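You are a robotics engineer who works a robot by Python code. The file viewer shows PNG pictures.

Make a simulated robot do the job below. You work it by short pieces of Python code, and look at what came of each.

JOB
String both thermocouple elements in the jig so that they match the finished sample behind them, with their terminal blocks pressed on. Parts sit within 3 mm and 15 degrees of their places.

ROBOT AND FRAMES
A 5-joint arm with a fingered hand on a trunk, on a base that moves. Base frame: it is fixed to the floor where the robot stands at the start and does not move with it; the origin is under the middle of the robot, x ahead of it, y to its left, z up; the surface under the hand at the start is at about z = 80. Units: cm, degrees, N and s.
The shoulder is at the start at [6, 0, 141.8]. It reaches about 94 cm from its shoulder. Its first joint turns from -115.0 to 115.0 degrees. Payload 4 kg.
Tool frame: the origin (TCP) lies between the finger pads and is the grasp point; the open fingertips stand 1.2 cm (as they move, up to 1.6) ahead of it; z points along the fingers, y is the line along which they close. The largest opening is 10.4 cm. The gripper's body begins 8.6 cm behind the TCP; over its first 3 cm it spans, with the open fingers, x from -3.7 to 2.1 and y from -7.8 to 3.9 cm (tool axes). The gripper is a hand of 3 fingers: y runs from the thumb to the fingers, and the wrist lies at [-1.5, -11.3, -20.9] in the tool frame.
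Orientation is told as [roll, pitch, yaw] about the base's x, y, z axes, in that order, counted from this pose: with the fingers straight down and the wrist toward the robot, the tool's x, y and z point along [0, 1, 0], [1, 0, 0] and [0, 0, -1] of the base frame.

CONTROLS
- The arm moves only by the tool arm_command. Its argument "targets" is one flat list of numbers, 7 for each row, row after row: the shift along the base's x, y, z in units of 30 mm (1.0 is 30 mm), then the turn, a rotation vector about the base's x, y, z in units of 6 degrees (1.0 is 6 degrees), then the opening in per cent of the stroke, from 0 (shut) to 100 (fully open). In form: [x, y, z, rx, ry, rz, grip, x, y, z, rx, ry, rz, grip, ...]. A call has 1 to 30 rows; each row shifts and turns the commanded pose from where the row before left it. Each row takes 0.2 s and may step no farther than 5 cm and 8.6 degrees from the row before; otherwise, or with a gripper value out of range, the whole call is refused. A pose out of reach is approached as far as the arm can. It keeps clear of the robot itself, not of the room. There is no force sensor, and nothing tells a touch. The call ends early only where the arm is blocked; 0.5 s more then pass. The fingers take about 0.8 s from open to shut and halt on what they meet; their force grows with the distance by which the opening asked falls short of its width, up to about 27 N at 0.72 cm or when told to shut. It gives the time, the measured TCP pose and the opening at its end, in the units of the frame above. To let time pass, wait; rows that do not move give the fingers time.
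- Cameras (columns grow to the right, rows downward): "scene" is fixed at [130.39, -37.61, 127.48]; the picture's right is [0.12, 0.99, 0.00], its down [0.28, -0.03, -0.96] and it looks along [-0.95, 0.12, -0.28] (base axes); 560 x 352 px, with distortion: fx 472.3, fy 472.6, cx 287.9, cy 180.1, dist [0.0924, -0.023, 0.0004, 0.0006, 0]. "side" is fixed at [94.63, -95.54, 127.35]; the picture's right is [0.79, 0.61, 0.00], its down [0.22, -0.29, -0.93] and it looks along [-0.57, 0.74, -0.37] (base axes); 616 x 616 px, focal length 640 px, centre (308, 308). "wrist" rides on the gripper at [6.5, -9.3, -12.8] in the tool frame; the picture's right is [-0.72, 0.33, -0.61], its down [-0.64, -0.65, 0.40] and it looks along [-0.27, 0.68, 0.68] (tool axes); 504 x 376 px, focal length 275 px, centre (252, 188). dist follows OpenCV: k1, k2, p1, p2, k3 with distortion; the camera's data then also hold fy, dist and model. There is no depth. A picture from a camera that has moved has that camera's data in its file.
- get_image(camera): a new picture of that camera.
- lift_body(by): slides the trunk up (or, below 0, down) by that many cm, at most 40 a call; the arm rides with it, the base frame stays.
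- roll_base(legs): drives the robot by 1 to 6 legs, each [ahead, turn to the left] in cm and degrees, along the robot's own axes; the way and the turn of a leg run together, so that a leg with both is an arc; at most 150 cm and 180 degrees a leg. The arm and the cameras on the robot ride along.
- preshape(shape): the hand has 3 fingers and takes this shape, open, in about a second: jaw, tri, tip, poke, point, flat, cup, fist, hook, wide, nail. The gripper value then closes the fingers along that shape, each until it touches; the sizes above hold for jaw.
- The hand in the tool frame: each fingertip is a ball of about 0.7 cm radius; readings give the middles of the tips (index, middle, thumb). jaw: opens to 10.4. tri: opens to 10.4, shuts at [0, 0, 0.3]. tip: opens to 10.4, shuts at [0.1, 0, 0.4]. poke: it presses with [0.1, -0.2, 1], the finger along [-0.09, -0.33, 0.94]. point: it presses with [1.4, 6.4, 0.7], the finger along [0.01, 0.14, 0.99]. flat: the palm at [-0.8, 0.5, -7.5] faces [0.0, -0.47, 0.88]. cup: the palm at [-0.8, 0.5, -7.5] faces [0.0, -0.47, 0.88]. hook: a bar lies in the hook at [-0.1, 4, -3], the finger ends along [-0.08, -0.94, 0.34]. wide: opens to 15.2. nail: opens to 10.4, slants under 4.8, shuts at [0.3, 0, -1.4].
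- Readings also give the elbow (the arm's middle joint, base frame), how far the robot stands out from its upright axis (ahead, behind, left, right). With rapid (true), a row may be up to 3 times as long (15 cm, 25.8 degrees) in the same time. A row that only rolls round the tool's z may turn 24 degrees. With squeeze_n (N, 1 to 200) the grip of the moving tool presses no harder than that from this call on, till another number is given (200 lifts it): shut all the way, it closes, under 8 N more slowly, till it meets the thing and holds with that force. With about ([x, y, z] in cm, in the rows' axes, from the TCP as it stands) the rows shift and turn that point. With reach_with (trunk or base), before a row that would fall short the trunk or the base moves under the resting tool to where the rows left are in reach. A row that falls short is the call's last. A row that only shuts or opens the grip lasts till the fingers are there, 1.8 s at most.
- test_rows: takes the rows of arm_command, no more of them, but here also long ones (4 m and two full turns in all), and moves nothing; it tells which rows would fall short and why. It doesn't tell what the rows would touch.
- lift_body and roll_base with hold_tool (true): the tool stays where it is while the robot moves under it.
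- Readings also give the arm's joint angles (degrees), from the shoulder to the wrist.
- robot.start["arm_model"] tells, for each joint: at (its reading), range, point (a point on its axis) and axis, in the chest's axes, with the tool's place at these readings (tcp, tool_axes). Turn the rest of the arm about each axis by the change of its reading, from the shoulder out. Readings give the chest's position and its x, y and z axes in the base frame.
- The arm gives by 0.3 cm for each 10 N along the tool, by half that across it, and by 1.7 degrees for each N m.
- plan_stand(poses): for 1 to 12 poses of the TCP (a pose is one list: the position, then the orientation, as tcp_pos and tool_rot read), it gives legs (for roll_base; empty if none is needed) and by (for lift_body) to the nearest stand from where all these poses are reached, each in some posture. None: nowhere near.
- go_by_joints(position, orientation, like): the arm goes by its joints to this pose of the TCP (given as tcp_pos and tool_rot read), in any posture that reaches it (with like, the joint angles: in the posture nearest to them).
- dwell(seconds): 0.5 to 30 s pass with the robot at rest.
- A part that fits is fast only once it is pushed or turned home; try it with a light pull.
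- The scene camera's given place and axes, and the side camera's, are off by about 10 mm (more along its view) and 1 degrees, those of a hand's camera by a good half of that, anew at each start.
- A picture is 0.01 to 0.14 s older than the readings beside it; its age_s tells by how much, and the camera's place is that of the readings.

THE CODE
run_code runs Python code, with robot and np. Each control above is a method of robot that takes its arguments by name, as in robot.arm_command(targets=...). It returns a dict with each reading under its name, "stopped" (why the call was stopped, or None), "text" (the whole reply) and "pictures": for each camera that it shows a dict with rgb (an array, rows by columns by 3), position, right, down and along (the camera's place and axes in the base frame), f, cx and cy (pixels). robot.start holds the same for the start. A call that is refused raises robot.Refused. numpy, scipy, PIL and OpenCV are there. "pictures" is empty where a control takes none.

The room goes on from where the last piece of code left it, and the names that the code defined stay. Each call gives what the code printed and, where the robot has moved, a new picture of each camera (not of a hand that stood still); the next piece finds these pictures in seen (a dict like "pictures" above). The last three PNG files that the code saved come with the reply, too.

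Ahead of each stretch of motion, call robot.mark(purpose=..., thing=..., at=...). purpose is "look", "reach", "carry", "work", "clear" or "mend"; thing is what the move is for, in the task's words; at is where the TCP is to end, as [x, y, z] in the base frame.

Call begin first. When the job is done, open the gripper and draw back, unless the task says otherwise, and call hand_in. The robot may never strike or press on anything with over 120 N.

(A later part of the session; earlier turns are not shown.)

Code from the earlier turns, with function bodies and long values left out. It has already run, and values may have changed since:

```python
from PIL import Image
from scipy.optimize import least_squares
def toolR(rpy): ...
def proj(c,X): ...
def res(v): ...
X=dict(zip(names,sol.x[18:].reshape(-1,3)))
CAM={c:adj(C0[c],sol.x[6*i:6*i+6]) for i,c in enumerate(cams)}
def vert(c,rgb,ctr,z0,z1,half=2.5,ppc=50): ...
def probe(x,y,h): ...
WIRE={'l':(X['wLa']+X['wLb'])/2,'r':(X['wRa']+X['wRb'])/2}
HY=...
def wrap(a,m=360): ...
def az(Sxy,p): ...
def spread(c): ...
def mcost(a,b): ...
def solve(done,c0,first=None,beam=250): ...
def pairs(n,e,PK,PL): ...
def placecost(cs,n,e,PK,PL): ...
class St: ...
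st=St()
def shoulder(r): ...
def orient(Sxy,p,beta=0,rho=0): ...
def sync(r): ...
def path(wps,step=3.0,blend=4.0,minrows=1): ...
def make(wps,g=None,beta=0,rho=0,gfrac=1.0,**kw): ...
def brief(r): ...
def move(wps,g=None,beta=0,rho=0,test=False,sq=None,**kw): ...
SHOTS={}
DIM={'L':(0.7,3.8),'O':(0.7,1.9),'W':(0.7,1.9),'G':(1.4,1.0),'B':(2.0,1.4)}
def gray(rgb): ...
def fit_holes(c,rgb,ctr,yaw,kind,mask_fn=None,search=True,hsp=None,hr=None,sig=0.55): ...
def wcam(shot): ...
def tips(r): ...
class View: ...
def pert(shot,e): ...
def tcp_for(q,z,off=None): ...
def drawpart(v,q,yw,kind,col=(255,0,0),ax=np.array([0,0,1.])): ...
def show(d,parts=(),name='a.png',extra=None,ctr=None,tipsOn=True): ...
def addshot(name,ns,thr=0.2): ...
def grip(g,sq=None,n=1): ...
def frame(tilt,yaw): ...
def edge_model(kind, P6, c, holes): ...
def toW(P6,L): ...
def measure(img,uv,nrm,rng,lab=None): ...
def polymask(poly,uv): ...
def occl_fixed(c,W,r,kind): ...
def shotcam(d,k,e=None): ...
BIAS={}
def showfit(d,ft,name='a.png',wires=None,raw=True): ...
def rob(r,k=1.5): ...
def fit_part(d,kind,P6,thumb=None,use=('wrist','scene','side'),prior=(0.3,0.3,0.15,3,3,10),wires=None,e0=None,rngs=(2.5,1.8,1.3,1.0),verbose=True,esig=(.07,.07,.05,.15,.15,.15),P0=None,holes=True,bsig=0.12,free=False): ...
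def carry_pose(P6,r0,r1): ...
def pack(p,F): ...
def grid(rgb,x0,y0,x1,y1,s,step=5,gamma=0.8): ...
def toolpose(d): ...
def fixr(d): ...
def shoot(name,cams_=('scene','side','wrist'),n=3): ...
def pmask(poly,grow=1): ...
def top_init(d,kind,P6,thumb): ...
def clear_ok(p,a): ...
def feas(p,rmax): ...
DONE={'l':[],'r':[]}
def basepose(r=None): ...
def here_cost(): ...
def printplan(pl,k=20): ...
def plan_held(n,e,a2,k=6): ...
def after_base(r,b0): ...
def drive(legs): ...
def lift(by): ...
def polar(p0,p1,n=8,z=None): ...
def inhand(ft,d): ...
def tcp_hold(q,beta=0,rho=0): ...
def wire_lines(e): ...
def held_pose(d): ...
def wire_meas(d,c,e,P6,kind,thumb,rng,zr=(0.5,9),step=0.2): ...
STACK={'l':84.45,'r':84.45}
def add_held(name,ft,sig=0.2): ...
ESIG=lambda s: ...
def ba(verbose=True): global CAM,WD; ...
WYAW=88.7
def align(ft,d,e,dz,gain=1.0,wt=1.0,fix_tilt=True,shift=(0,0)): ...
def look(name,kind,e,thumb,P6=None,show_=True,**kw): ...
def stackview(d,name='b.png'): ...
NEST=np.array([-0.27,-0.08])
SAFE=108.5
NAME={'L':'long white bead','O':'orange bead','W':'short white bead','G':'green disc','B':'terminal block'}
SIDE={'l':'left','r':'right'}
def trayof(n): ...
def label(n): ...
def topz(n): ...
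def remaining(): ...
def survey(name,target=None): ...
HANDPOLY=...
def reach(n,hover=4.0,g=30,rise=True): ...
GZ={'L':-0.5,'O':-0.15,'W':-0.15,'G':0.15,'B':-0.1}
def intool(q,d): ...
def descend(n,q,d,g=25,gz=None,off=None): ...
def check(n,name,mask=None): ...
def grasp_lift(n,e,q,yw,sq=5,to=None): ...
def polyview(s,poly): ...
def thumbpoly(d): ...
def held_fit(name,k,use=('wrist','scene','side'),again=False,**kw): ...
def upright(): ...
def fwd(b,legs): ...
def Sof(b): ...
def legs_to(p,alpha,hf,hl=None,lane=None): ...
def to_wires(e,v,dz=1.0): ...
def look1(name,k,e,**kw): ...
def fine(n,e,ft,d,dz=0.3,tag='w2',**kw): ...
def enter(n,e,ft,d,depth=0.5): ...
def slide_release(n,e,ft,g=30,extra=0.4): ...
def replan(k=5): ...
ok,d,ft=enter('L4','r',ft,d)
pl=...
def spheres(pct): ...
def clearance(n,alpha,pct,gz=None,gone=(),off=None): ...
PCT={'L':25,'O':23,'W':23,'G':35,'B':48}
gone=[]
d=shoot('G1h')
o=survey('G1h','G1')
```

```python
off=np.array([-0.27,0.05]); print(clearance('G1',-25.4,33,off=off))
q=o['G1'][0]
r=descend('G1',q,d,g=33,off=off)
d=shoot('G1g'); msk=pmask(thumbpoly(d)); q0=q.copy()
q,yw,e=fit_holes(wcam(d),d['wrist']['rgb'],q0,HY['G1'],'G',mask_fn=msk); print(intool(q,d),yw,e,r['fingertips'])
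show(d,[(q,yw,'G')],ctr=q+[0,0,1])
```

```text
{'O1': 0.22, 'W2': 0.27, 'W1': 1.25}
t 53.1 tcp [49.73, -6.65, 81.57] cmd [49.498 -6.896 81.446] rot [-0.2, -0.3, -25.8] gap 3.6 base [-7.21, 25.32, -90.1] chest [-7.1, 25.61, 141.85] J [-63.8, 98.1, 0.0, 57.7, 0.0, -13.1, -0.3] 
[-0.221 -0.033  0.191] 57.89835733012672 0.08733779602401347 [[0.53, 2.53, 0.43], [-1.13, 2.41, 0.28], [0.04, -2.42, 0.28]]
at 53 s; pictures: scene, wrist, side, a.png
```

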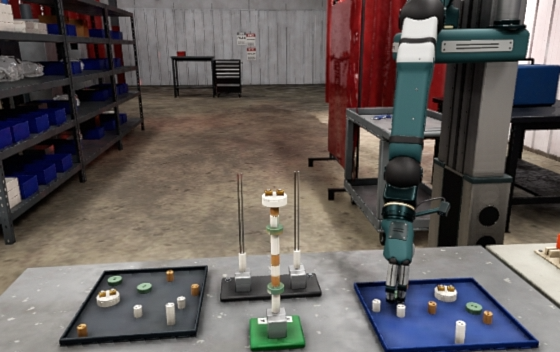

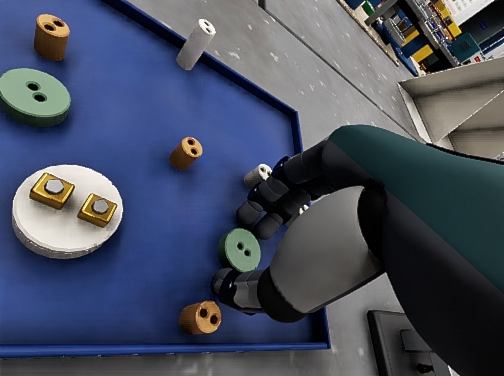

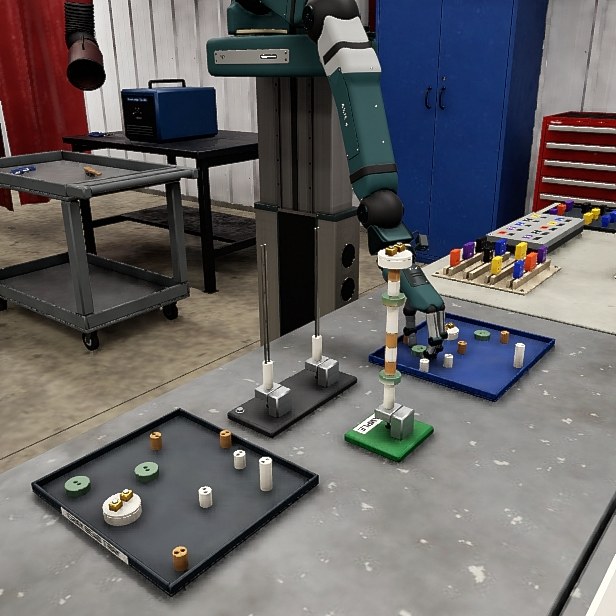

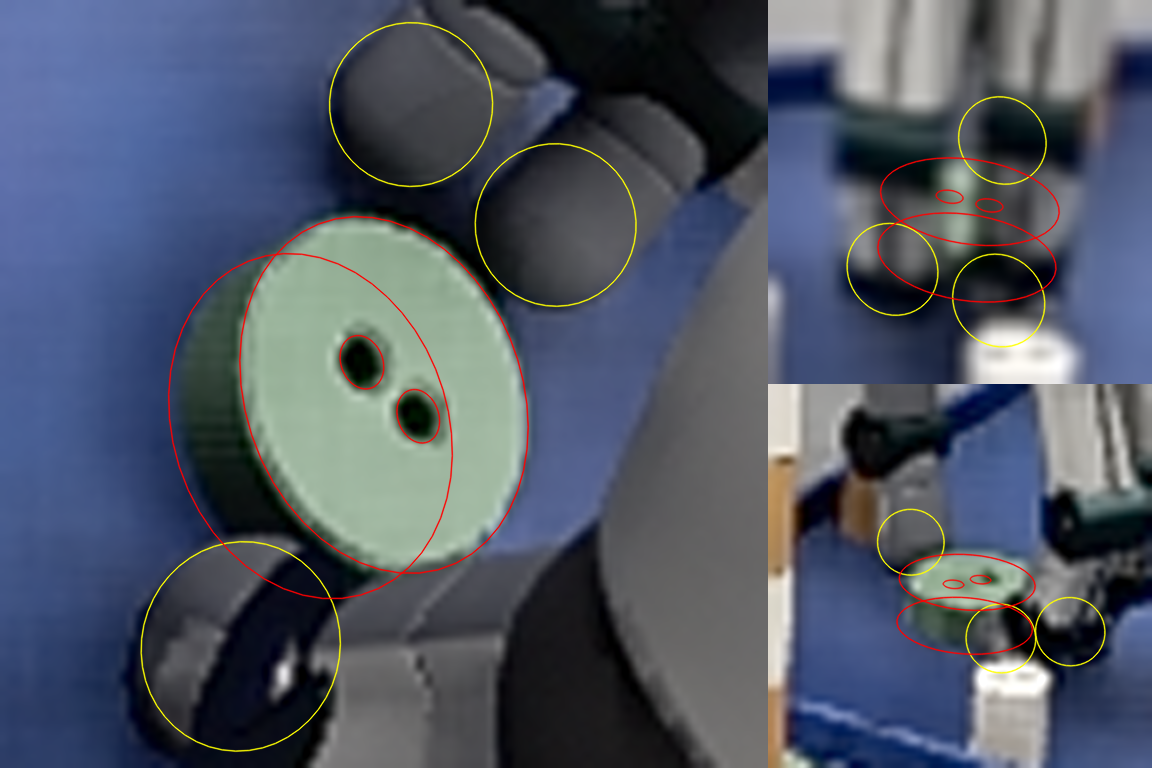

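```python
R=toolR(d['r']['tool_rot']); st.hold=(intool(q-[0,0,1.0],d),R.T@frame((0,0),yw)); print(st.hold[0])
grip(0,5); st.held='G1'
robot.mark(purpose='carry',thing='green disc to the left element',at=[float(v_) for v_ in WIRE['l']])
r=move([st.p+[0,0,2.5]],step=0.9); print(r['fingertips'])
d,ft,a2=held_fit('G1u','G')
```

```text
[-0.218 -0.037  1.191]
t 53.8 tcp [49.66, -6.56, 81.62] cmd [49.498 -6.896 81.446] rot [-0.2, -0.3, -25.8] gap 2.17 base [-7.21, 25.32, -90.1] chest [-7.19, 25.62, 141.84] J [-63.8, 98.0, 0.0, 57.9, 0.0, -13.1, -0.3] 
[[0.63, 1.78, 0.37], [-1.14, 1.77, 0.43], [-0.1, -2.12, 0.27]]
t 55.3 tcp [49.55, -6.58, 84.01] cmd [49.498 -6.896 83.946] rot [-0.2, -0.3, -25.8] gap 2.15 base [-7.21, 25.32, -90.1] chest [-7.11, 25.5, 141.79] J [-63.8, 93.3, 0.0, 63.8, 0.0, -14.3, -0.4] 
[[0.57, 1.72, 0.42], [-1.14, 1.68, 0.37], [-0.02, -1.88, 0.31]]
top shift [ 0.01  -0.007  0.   ] yaw 59.6 err 0.16
P6 [49.405 -6.723 82.703 -1.521  2.779 57.46 ] sd [0.07  0.114 0.062 0.548 0.588 1.473] e [-0.158  0.258  0.152 -0.002 -0.002  0.   ] n [142, 1, 11] None {('wrist', 'bot'): -0.18, ('wrist', 'side'): -0.09}
hold [-0.388  0.115  1.466] tilt [-1.521  2.779] needed bearing 5.4
at 55 s; pictures: scene, wrist, side, a.png
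```

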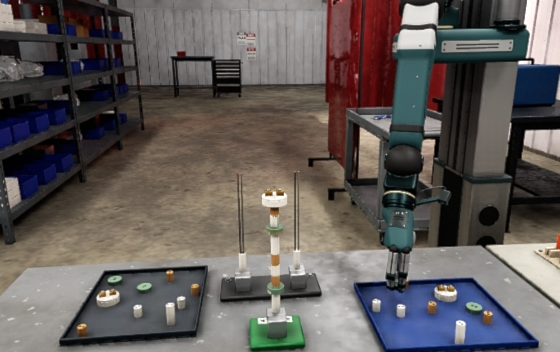

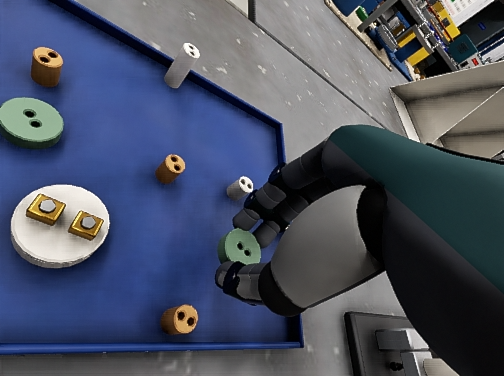

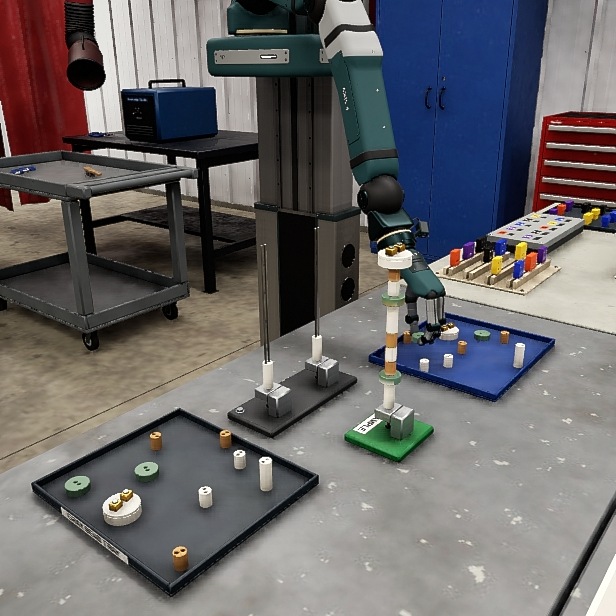

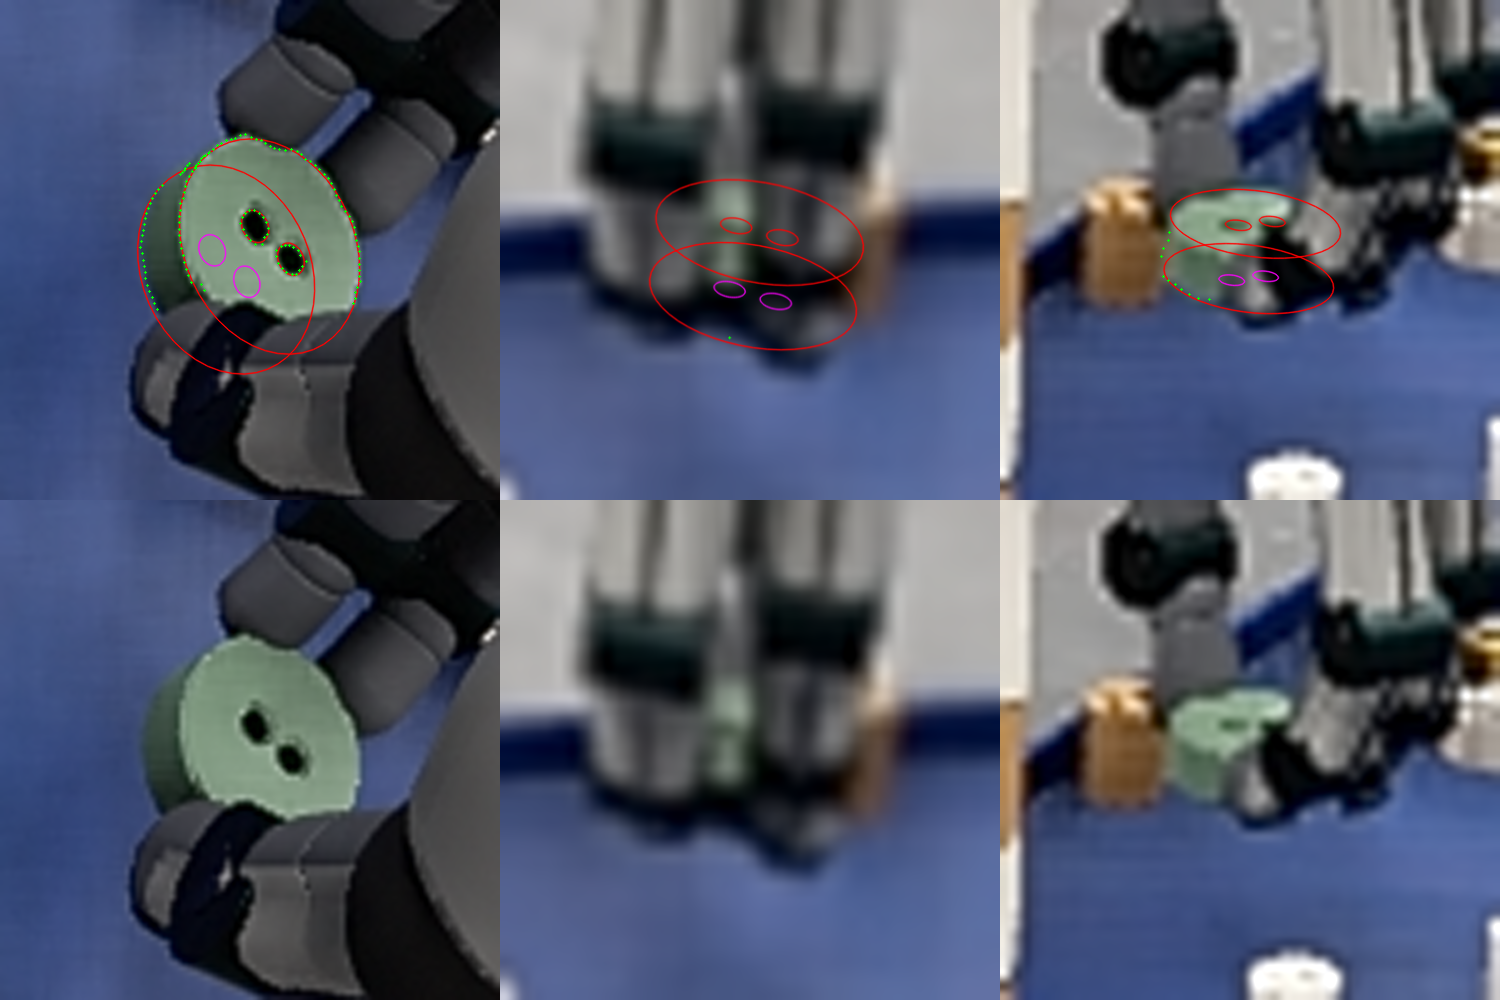

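```python
st.hold=(np.array([-0.22,-0.04,1.2]),st.hold[1])
r=move([st.p+[0,0,4],np.r_[st.p[:2],109.0]],step=3.6)
for s,n in [('L1h','G2'),('L1g','G2'),('G1h','G2'),('G1g','G2'),('G1h','G1'),('G1g','G1')]:
    dd=SHOTS[s]; c=wcam(dd); q,yw,e=fit_holes(c,dd['wrist']['rgb'],X[n],HY[n],'G',mask_fn=pmask(thumbpoly(dd)))
    f_=fit_part(dd,'G',np.r_[q[:2],q[2]-1,0,0,yw],use=('wrist',),thumb=thumbpoly(dd),prior=(.3,.3,.01,.01,.01,10),bsig=2,esig=[.001]*6,verbose=False)
    print(s,n,f_['P6'][:2]-q[:2],'ppc',round(c['f']/((X[n]-c['t'])@c['R'][:,2]),1),{a[1]:round(float(b),2) for a,b in f_['bias'].items()})
d=shoot('G1v')
Image.fromarray(np.hstack([vert(CAM[c_],d[c_]['rgb'],held_pose(d)[:3],105,113,4,80) for c_ in ['scene','side']])).save('b.png'); print(held_pose(d),d['r']['tcp_pos'],r['fingertips'])
```

```text
t 57.5 tcp [49.55, -6.73, 109.08] cmd [ 49.498  -6.896 109.   ] rot [-0.2, -0.3, -25.8] gap 2.02 base [-7.21, 25.32, -90.1] chest [-7.11, 25.51, 141.79] J [-63.8, 54.2, 0.0, 95.4, 0.0, -6.8, -0.4] 
L1h G2 [-0.015 -0.003] ppc 11.6 {'top': -0.16, 'bot': -0.52, 'side': -0.5, 'hole': 0.07}
L1g G2 [-0.023  0.002] ppc 13.7 {'top': -0.2, 'bot': -0.88, 'side': -0.47, 'hole': -0.06}
G1h G2 [-0.023 -0.006] ppc 16.3 {'top': -0.11, 'bot': -0.74, 'side': -0.45, 'hole': -0.11}
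G1g G2 [-0.011  0.003] ppc 20.8 {'top': -0.16, 'bot': -0.68, 'side': -0.41, 'hole': -0.17}
G1h G1 [-0.005  0.017] ppc 13.3 {'top': -0.18, 'bot': -0.61, 'side': -0.57, 'hole': 0.24}
G1g G1 [-0.009  0.023] ppc 16.0 {'top': -0.15, 'bot': -0.8, 'side': -0.82, 'hole': -0.19}
[ 49.331  -6.845 107.869  -1.522   2.848  57.521] [ 49.462  -6.658 109.068] [[0.57, 1.72, 0.42], [-1.14, 1.68, 0.37], [-0.06, -2.0, 0.33]]
at 58 s; pictures: scene, wrist, side, b.png
```

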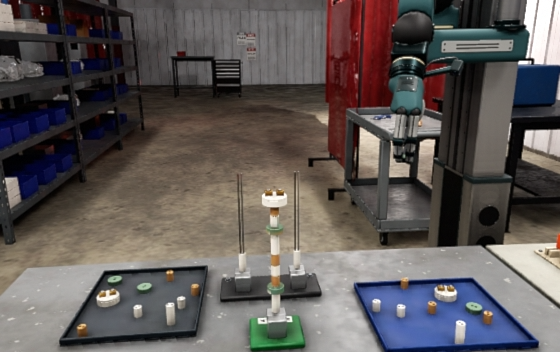

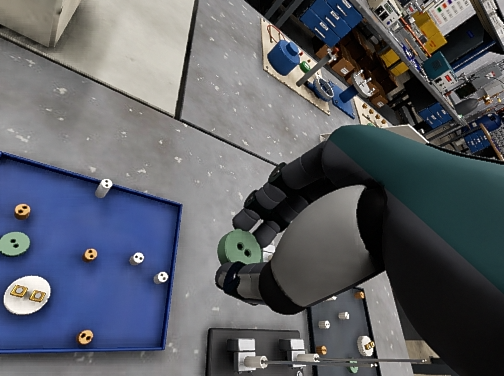

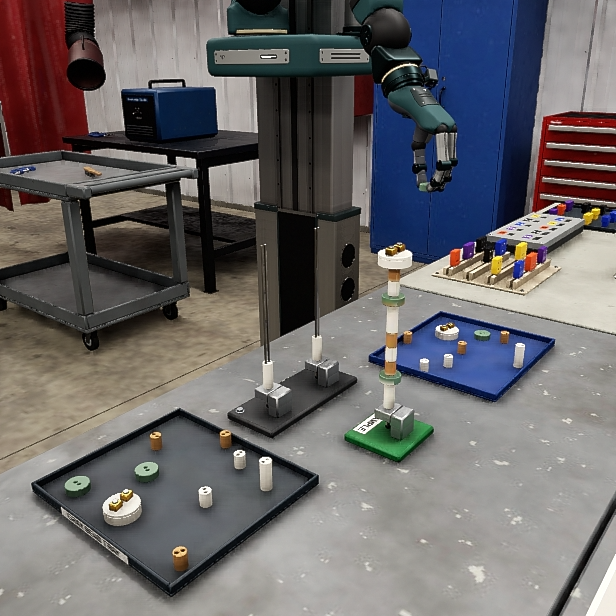

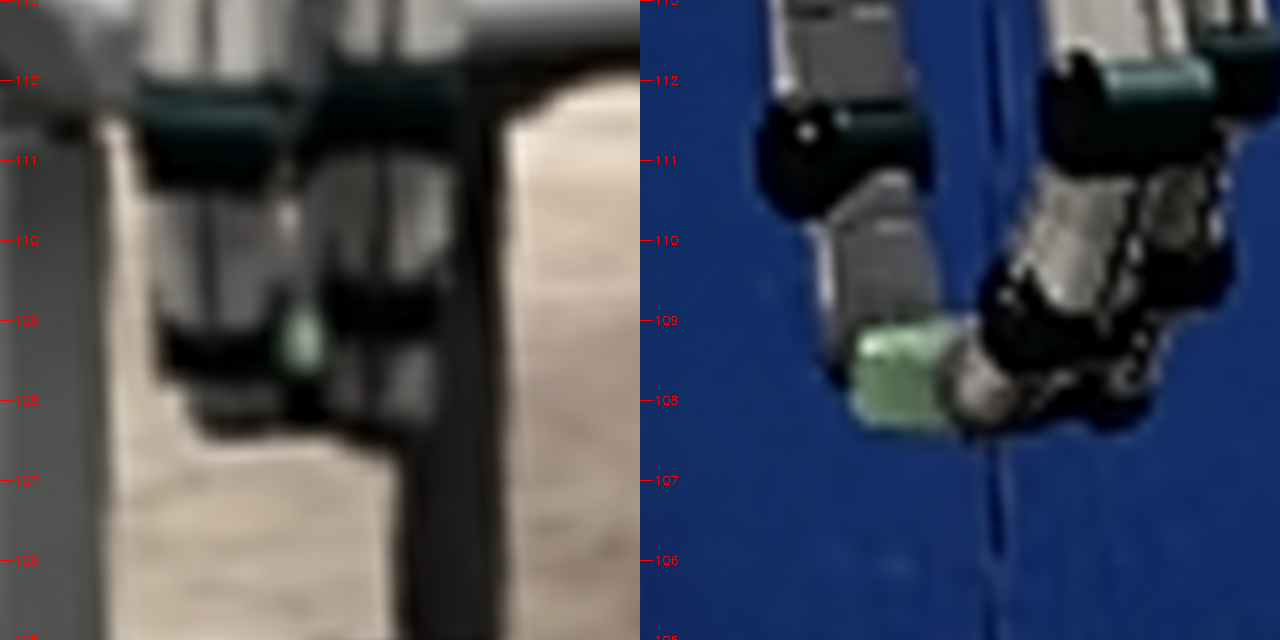

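```python
BIAS.update({('G','wrist','top'):-0.16,('G','wrist','side'):-0.5,('G','wrist','bot'):-0.55,('O','wrist','top'):-0.1,('O','wrist','side'):-0.28,('O','wrist','bot'):-0.3,('O','wrist','hole'):-0.15,('L','wrist','hole'):-0.22,('W','wrist','hole'):-0.22,('B','wrist','top'):-0.15,('B','wrist','side'):-0.2,('B','wrist','bot'):-0.2})
def landmarks(d,e=None,maxd=48):
    c=shotcam(d,'wrist',e); msk=pmask(HANDPOLY,4); W=[];U=[];N=[]
    for n in remaining():
        if n[0]=='B': continue
        u=proj(c,X[n]); dist=(X[n]-c['t'])@c['R'][:,2]
        if not(10<u[0]<494 and 10<u[1]<366) or not 5<dist<maxd or not msk[int(u[1]),int(u[0])]: continue
        q,yw,er=fit_holes(c,d['wrist']['rgb'],X[n],HY[n],n[0])
        if er<0.25 and abs(wrap(yw-HY[n],180))<12: W.append(X[n]);U.append(proj(c,q));N.append(n)
    return np.array(W),np.array(U),N
_wm=wire_meas
def wire_meas2(d,c,e,P6,kind,thumb,rng):
    a=_wm(d,c,e,P6,kind,thumb,rng); oe='r' if e=='l' else 'l'
    if ((WIRE[oe]-c['t'])@c['R'][:,2])>6 and OTHER[0]:
        b=_wm(d,c,oe,P6,kind,HANDPOLY,rng,zr=(0.6,7),step=0.3)
        if len(b[0]):
            ok=(b[1][:,0]>4)&(b[1][:,0]<500)&(b[1][:,1]>4)&(b[1][:,1]<372); b=[x[ok] for x in b]; b[3]=b[3]*1.6
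            a=[np.concatenate([x,y]) for x,y in zip(a,b)] if len(a[0]) else b
    return a
OTHER=[True]
def fit_part(d,kind,P6,thumb=None,use=('wrist','scene','side'),prior=None,wires=None,e0=None,rngs=(2.5,1.8,1.3,1.0),verbose=True,esig=(.07,.07,.05,.15,.15,.15),P0=None,holes=True,bsig=0.12,free=False,lm=None):
    if prior is None: prior=(0.3,0.3,0.15,3,3,10) if kind=='L' else (0.3,0.3,0.15,1.5,1.5,10)
    P6=np.array(P6,float); P0=P6.copy() if P0 is None else np.array(P0); e=np.zeros(6) if e0 is None else np.array(e0)
    keys=[(k,l) for k in use for l in ('top','bot','side','hole')]; bias=np.zeros(len(keys)); bs=np.array([bsig if k=='wrist' else max(bsig,0.3) for k,l in keys])
    for rng in rngs:
        M=[]
        for k in use:
            c=shotcam(d,k,e); L,T,O,lab=edge_model(kind,P6,c,k=='wrist' and holes); W=toW(P6,L); F=frame(P6[3:5],P6[5])
            uv=proj(c,W); t2=proj(c,W+T@F.T*0.01)-uv; t2/=np.linalg.norm(t2,axis=1)[:,None]; n=np.stack([-t2[:,1],t2[:,0]],1)
            n*=np.sign(((proj(c,W+O@F.T*0.01)-uv)*n).sum(1))[:,None]
            ok=np.ones(len(W),bool)
            if k=='wrist':
                if thumb is not None: ok&=~polymask(thumb,uv)
            elif not free: ok&=~occl_fixed(c,W,d['r'],kind)&(lab!='top')
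            off,g,pk=measure(d[k]['rgb'],uv,n,rng if k=='wrist' else min(rng,1.6),lab); ok&=pk&(g>12)
            sg=(0.25+6/np.maximum(g,1))*np.where(lab=='bot',1.5,1)*(1.3 if k=='wrist' else 1)
            M.append((k,L[ok],(uv+n*off[:,None])[ok],n[ok],sg[ok],np.array([keys.index((k,l)) for l in lab[ok]],int),lab[ok],np.array([BIAS.get((kind,k,l),0) for l in lab[ok]])))
        WM=wire_meas2(d,shotcam(d,'wrist',e),wires,P6,kind,thumb,rng) if wires else None
        def f(v):
            r=[]; cw=shotcam(d,'wrist',v[6:12])
            for k,L,uv,n,sg,bi,lab,b0 in M:
                if len(L): r.append(rob((((proj(cw if k=='wrist' else CAM[k],toW(v[:6],L))-uv)*n).sum(1)+v[12:][bi]+b0)/sg))
            if WM is not None and len(WM[0]): r.append(rob(((proj(cw,WM[0])-WM[1])*WM[2]).sum(1)/WM[3])*0.7)
            if lm is not None and len(lm[0]): r.append(rob((proj(cw,lm[0])-lm[1]).ravel()/0.25))
            r+=[(v[:6]-P0)/prior,v[6:12]/esig,v[12:]/bs]
            if HOLDZ[0] is not None:
                fn,Rr=pert(d,v[6:12]); r.append([(((v[:3]-fn(d['r']['tcp_pos']))@(Rr@toolR(d['r']['tool_rot'])))[2]-HOLDZ[0])/HOLDZ[1]])
            return np.concatenate(r)
        s_=least_squares(f,np.r_[P6,e,bias],x_scale=np.r_[.05,.05,.05,1,1,3,[.05]*3,[.1]*3,[.1]*len(keys)]); P6,e,bias=s_.x[:6],s_.x[6:12],s_.x[12:]
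    sd=np.sqrt(np.diag(np.linalg.inv(s_.jac.T@s_.jac)))[:6]
    if verbose: print('P6',P6,'sd',sd,'e',e,'n',[len(m[1]) for m in M],None if WM is None else len(WM[0]),None if lm is None else lm[2],{keys[i]:round(float(b),2) for i,b in enumerate(bias) if abs(b)>0.15})
    return dict(P6=P6,e=e,M=M,sd=sd,WM=WM,kind=kind,bias=dict(zip(keys,bias)))
HOLDZ=[None,0.1]
ba()
# test: hand camera alone against all three, on the earlier long-bead views
for s,e_,n in (('L1w2','l','L1'),('L1w3','l','L1')):
    dd=SHOTS[s]; th=thumbpoly(dd); P6=np.r_[WIRE[e_][:2]+[.08,-.02],WIRE[e_][2]+(0.32 if s[-1]=='2' else -0.43),0,0,88]
    e0=np.r_[P6[:3]-(dd['r']['tcp_pos']+toolR(dd['r']['tool_rot'])@[-.28,0,3.25]),0,0,0]; lm=landmarks(dd,e0)
    for use in (('wrist','scene','side'),('wrist',),('scene','side')):
        HOLDZ[0]=3.25 if use==('wrist',) else None
        f_=fit_part(dd,'L',P6,thumb=th,rngs=(1.5,1.2,1.0),e0=e0,esig=(.25,.25,.1,.1,.1,.15),wires=e_,lm=lm,use=use,verbose=False); print(s,use,f_['P6'][:3]-WIRE[e_],f_['sd'][:3],f_['e'])
HOLDZ[0]=None
R=toolR(SHOTS['G1g']['r']['tool_rot']); st.hold=(np.array([-0.22,-0.04,1.2]),R.T@frame((0,0),57.9))
HOLDZ[:]=[1.2,0.1]
d,ft,a2=held_fit('G1v','G',again=True,lm=landmarks(SHOTS['G1v']))
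v,a2=upright(); print(v,a2); out=plan_held('G1','l',a2); L=legs_to(WIRE['l'],a2,out[0][2])
```

```text
cost 47.08299757717534 446
[[ 0.02  -0.581  0.442  0.469 -0.295  0.255]
 [ 0.178  0.861  0.846  0.372 -0.039  0.506]
 [ 0.256 -0.406 -0.237 -0.123  0.298  0.305]]
{'G1h': [-0.02, 0.15, -0.04, 0.03, 0.03, -0.03], 'L1g': [0.01, 0.0, 0.04, 0.02, -0.0, 0.01], 'L1h': [0.05, -0.02, 0.01, -0.04, -0.03, 0.02], 'L1u': [0.02, 0.01, -0.03, 0.09, -0.02, 0.0], 'L1w': [0.07, 0.17, -0.02, -0.03, -0.07, 0.01], 'L4h': [-0.05, 0.04, -0.01, 0.01, 0.01, -0.01], 'start': [-0.08, -0.01, 0.02, -0.03, 0.05, -0.05]}
[('L1u', 'scene', 'h_L1u', [0.9, 0.1])]
{'l': array([ 42.163, -25.56 , 104.69 ]), 'r': array([ 42.028, -36.574, 104.687])} [45.596 -4.005 82.249] [49.422 -1.878 84.142]
L1w2 ('wrist', 'scene', 'side') [ 0.086 -0.025  0.311] [0.015 0.013 0.033] [ 0.166 -0.012  0.015 -0.089  0.007 -0.064]
L1w2 ('wrist',) [ 0.127 -0.021  0.273] [0.048 0.026 0.074] [ 0.169 -0.003  0.04  -0.114  0.039 -0.077]
L1w2 ('scene', 'side') [ 0.084 -0.036  0.322] [0.028 0.028 0.04 ] [ 0.168 -0.004  0.036 -0.112  0.034 -0.076]
L1w3 ('wrist', 'scene', 'side') [ 0.071 -0.022 -0.458] [0.015 0.013 0.032] [ 0.151 -0.063 -0.005 -0.1    0.039  0.032]
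L1w3 ('wrist',) [ 0.092 -0.009 -0.512] [0.048 0.026 0.074] [ 0.139 -0.05  -0.008 -0.125  0.018  0.027]
L1w3 ('scene', 'side') [ 0.068 -0.041 -0.427] [0.028 0.028 0.04 ] [ 0.138 -0.051 -0.013 -0.123  0.012  0.028]
top shift [-0.001  0.     0.   ] yaw 60.1 err 0.1
P6 [ 49.398  -6.891 107.842  -1.508   0.27   59.877] sd [0.041 0.049 0.038 0.51  0.572 1.389] e [ 0.069  0.001  0.018  0.01  -0.004 -0.128] n [118, 1, 10] None ['L2', 'G2', 'O1', 'O2', 'O3', 'W1', 'W2'] {('wrist', 'bot'): -0.17, ('wrist', 'side'): 0.2}
hold [-0.263 -0.021  1.245] tilt [-1.508  0.27 ] needed bearing 3.0
[-0.234  1.794] 4.452438709528423
[(np.float64(121.5), -25.0, -90.0), (np.float64(122.7), -30.0, 0.0), (np.float64(122.9), -33.0, 30.0), (np.float64(122.9), -27.0, -30.0), (np.float64(123.7), -26.0, -45.0), (np.float64(124.1), -35.0, 45.0), (np.float64(124.3), -25.0, -60.0), (np.float64(124.4), -25.0, -70.0), (np.float64(124.4), -25.0, -80.0), (np.float64(124.5), -36.0, 60.0)]
O1 l [19.0, -90.0, -19.0] [-24.0, -90.0, 3.0]
G4 r [-24.0, -90.0, -39.0] [-83.0, -45.0, 47.0]
O5 r [-83.0, -45.0, 41.0] [-83.0, -45.0, 47.0]
W4 r [-83.0, -45.0, 30.0] [-9.0, -90.0, -25.0]
W2 l [4.0, -90.0, -7.0] [-27.0, -90.0, 7.0]
O6 r [-27.0, -90.0, -28.0] [-27.0, -90.0, -6.0]
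legs [[50.4, 0.0]] end [ -7.09  -24.89  -89.977] bearing 4.4 r 49.5 j1 -94.4
at 58 s; pictures: a.png
```

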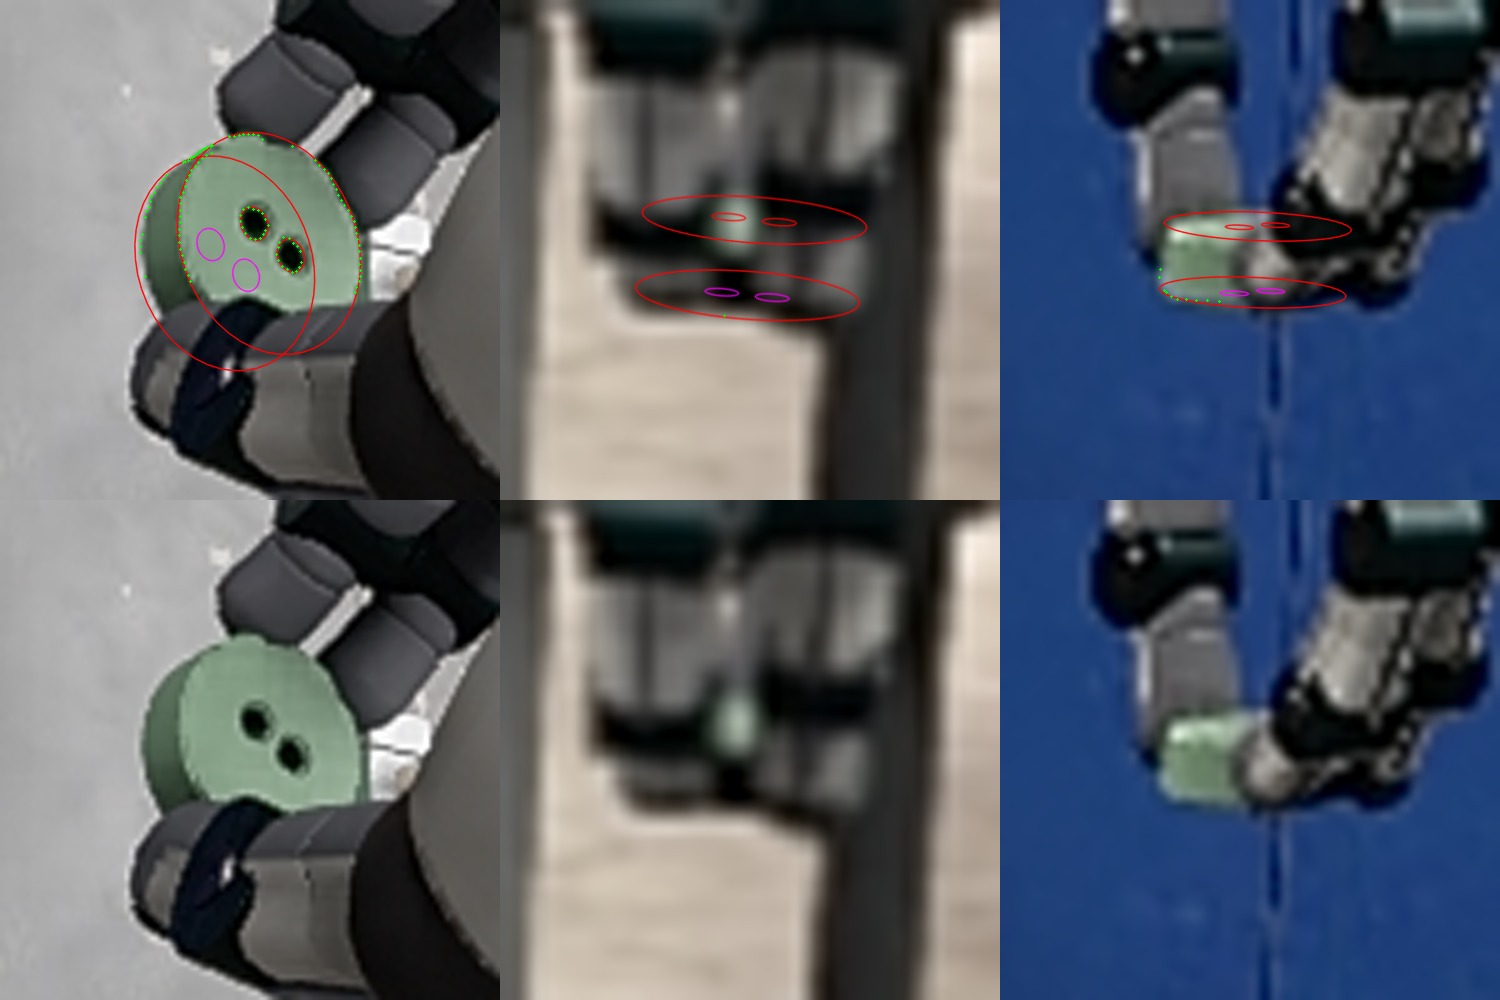

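```python
BIAS[('G','wrist','bot')]=-0.85; BIAS[('G','wrist','side')]=-0.4
ES2=(.25,.25,.08,.12,.12,.15)
def report(d,ft,e):
    print('offset',ft['P6'][:3]-WIRE[e],'tilt',ft['P6'][3:5],'yaw err',round(wrap(ft['P6'][5]-WYAW,180),1),'hold',inhand(ft,d)[0],'was',st.hold[0])
    showfit(d,ft,'a.png',wires=e)
def pose_e(d,lm):
    if len(lm[0])==0: return np.zeros(6)
    return least_squares(lambda e:np.r_[rob((proj(shotcam(d,'wrist',e),lm[0])-lm[1]).ravel()/0.25),e/ES2],np.zeros(6)).x
def look1(name,k,e,again=False,**kw):
    d=SHOTS[name] if again else shoot(name); st.thumb=thumbpoly(d); lm=landmarks(d); e0=pose_e(d,lm)
    P6=held_pose(d); P6[:3]=pert(d,e0)[0](P6[:3])
    ft=fit_part(d,k,P6,thumb=st.thumb,rngs=(2.2,1.5),e0=e0,esig=ES2,verbose=False,lm=lm,wires=e,**kw)
    ft=fit_part(d,k,ft['P6'],thumb=st.thumb,rngs=(1.5,1.2,1.0),e0=ft['e'],esig=ES2,wires=e,lm=lm,P0=np.r_[ft['P6'][:3],P6[3:]],**kw)
    report(d,ft,e); return d,ft
def look(name,kind,e,thumb,P6=None,again=False,**kw):
    d=SHOTS[name] if again else shoot(name); P6=st.expect if P6 is None else P6
    e0=np.r_[P6[:3]-held_pose(d)[:3],0,0,0]; lm=landmarks(d,e0)
    ft=fit_part(d,kind,P6,thumb=thumb,rngs=(1.8,1.4,1.2,1.0),e0=e0,esig=ES2,wires=e,lm=lm,**kw)
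    report(d,ft,e); return d,ft
d,ft,a2=held_fit('G1v','G',again=True,lm=landmarks(SHOTS['G1v']))
L=legs_to(WIRE['l'],3.7,-90); r=drive(L); r=to_wires('l',(0,0),1.5); d,ft=look1('G1w','G','l')
```

```text
top shift [ 0.013 -0.012  0.   ] yaw 60.1 err 0.1
P6 [ 49.395  -6.888 107.841  -1.562   0.391  59.373] sd [0.041 0.049 0.038 0.509 0.564 1.387] e [ 0.07   0.     0.012  0.009 -0.006 -0.127] n [121, 1, 10] None ['L2', 'G2', 'O1', 'O2', 'O3', 'W1', 'W2'] {}
hold [-0.261 -0.026  1.241] tilt [-1.562  0.391] needed bearing 3.5
legs [[49.8, 0.0]] end [ -7.09  -24.29  -89.977] bearing 3.7 r 49.5 j1 -93.7
t 60.5 tcp [49.83, -55.4, 109.01] cmd [ 49.902 -55.777 109.06 ] rot [-0.3, -0.2, -25.6] gap 2.02 base [-6.97, -23.85, -89.7] chest [-6.87, -23.66, 141.85] J [-63.8, 54.2, 0.0, 95.4, 0.0, -6.8, -0.4] 
base [ -6.87  -23.66  -89.685] [0.0003, 0.0005, 1.0]
t 63.7 tcp [42.15, -24.97, 107.3] cmd [ 42.173 -25.298 107.431] rot [0.0, -0.2, 3.8] gap 1.99 base [-6.97, -23.83, -89.7] chest [-6.88, -23.71, 141.85] J [-93.3, 46.7, 0.0, 122.1, 0.0, -26.0, -0.2] 
bearing (np.float64(3.3395862118270863), np.float64(49.20381678893003))
P6 [ 42.228 -25.278 106.208   0.846  -0.016  89.132] sd [0.04  0.025 0.036 0.533 0.536 1.395] e [ 0.072 -0.056 -0.041 -0.107  0.044 -0.02 ] n [126, 2, 16] 176 ['L2', 'O2', 'O3', 'W1', 'W2'] {('wrist', 'top'): -0.23}
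offset [0.066 0.282 1.518] tilt [ 0.846 -0.016] yaw err 0.4 hold [-0.235 -0.019  1.211] was [-0.261 -0.026  1.241]
at 64 s; pictures: scene, wrist, side, a.png
```

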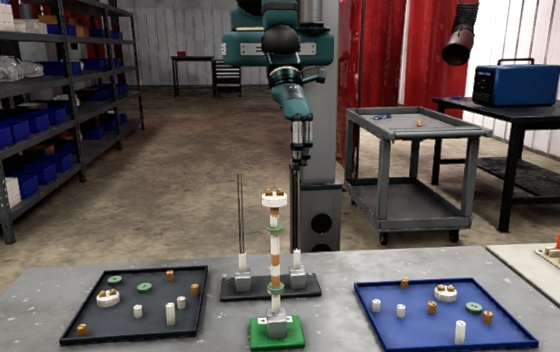

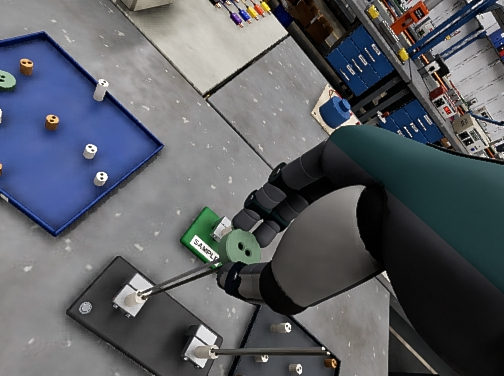

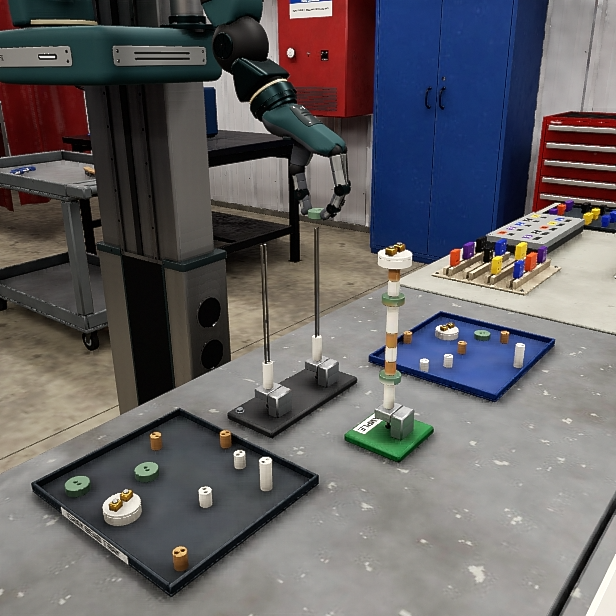

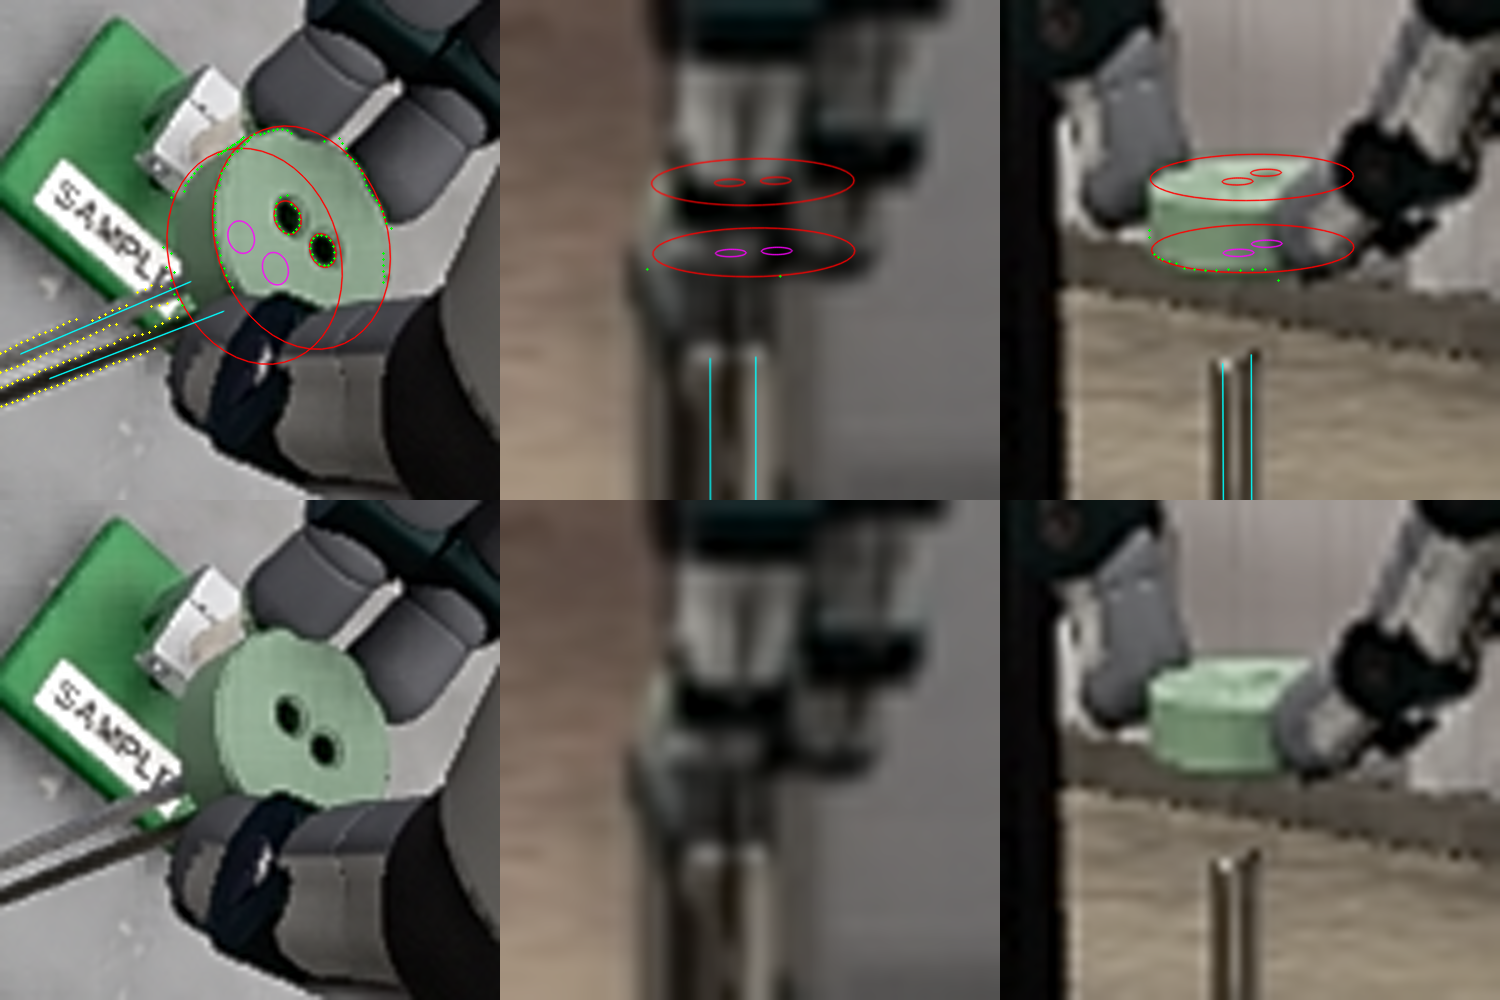

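```python
def after_base(r,b0):
    st.r=r; st.S=shoulder(r); st.p=np.array(r['tcp_pos'],float); st.log.append(r['text']); brief(r); print('base',basepose(r))
    if r['stopped']: raise RuntimeError(r['text'])
def good(ft,e,tol=0.11): return np.linalg.norm(ft['P6'][:2]-WIRE[e][:2])<tol and abs(wrap(ft['P6'][5]-WYAW,180))<5 and np.abs(ft['P6'][3:5]).max()<2.5
d,ft=fine('G1','l',ft,d,fix_tilt=False)
if good(ft,'l'):
    ok,d,ft=enter('G1','l',ft,d)
```

```text
cmd [ 42.109 -25.58  106.214] beta,rho [0. 0.] expect [ 42.163 -25.56  104.99    0.846  -0.02   88.808]
t 65.1 tcp [42.06, -25.5, 106.35] cmd [ 42.109 -25.58  106.214] rot [-0.3, -0.2, 3.7] gap 2.07 base [-6.97, -23.83, -89.7] chest [-6.88, -23.71, 141.85] J [-92.9, 48.6, 0.0, 121.6, 0.0, -27.4, -0.5] 
P6 [ 42.08  -25.588 105.004   0.727   0.839  89.05 ] sd [0.042 0.026 0.039 0.546 0.552 1.354] e [ 0.068  0.121 -0.049 -0.138  0.021 -0.125] n [115, 0, 14] 165 ['L2', 'O2', 'O3', 'W1', 'W2'] {('wrist', 'top'): -0.18, ('side', 'side'): 0.16}
offset [-0.083 -0.028  0.314] tilt [0.727 0.839] yaw err 0.3 hold [-0.172 -0.062  1.2  ] was [-0.235 -0.019  1.211]
cmd [ 42.191 -25.552 106.07 ] beta,rho [0. 0.] expect [ 42.163 -25.56  104.86    0.727   0.84   89.078]
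t 66.5 tcp [42.2, -25.44, 105.51] cmd [ 42.191 -25.552 105.4  ] rot [-0.3, -0.2, 3.7] gap 2.13 base [-6.97, -23.83, -89.7] chest [-6.89, -23.71, 141.85] J [-93.0, 50.0, 0.0, 120.7, 0.0, -27.9, -0.5] 
P6 [ 42.195 -25.523 104.257   1.067   0.577  89.177] sd [0.038 0.025 0.038 0.528 0.541 1.334] e [ 0.181  0.039  0.02  -0.09  -0.025 -0.155] n [131, 1, 14] 153 ['L2', 'O2', 'O3', 'W1', 'W2', 'L3'] {}
offset [ 0.032  0.037 -0.433] tilt [1.067 0.577] yaw err 0.5 hold [-0.168 -0.072  1.194] was [-0.172 -0.062  1.2  ]
ENTERED
at 67 s; pictures: scene, wrist, side, a.png
```

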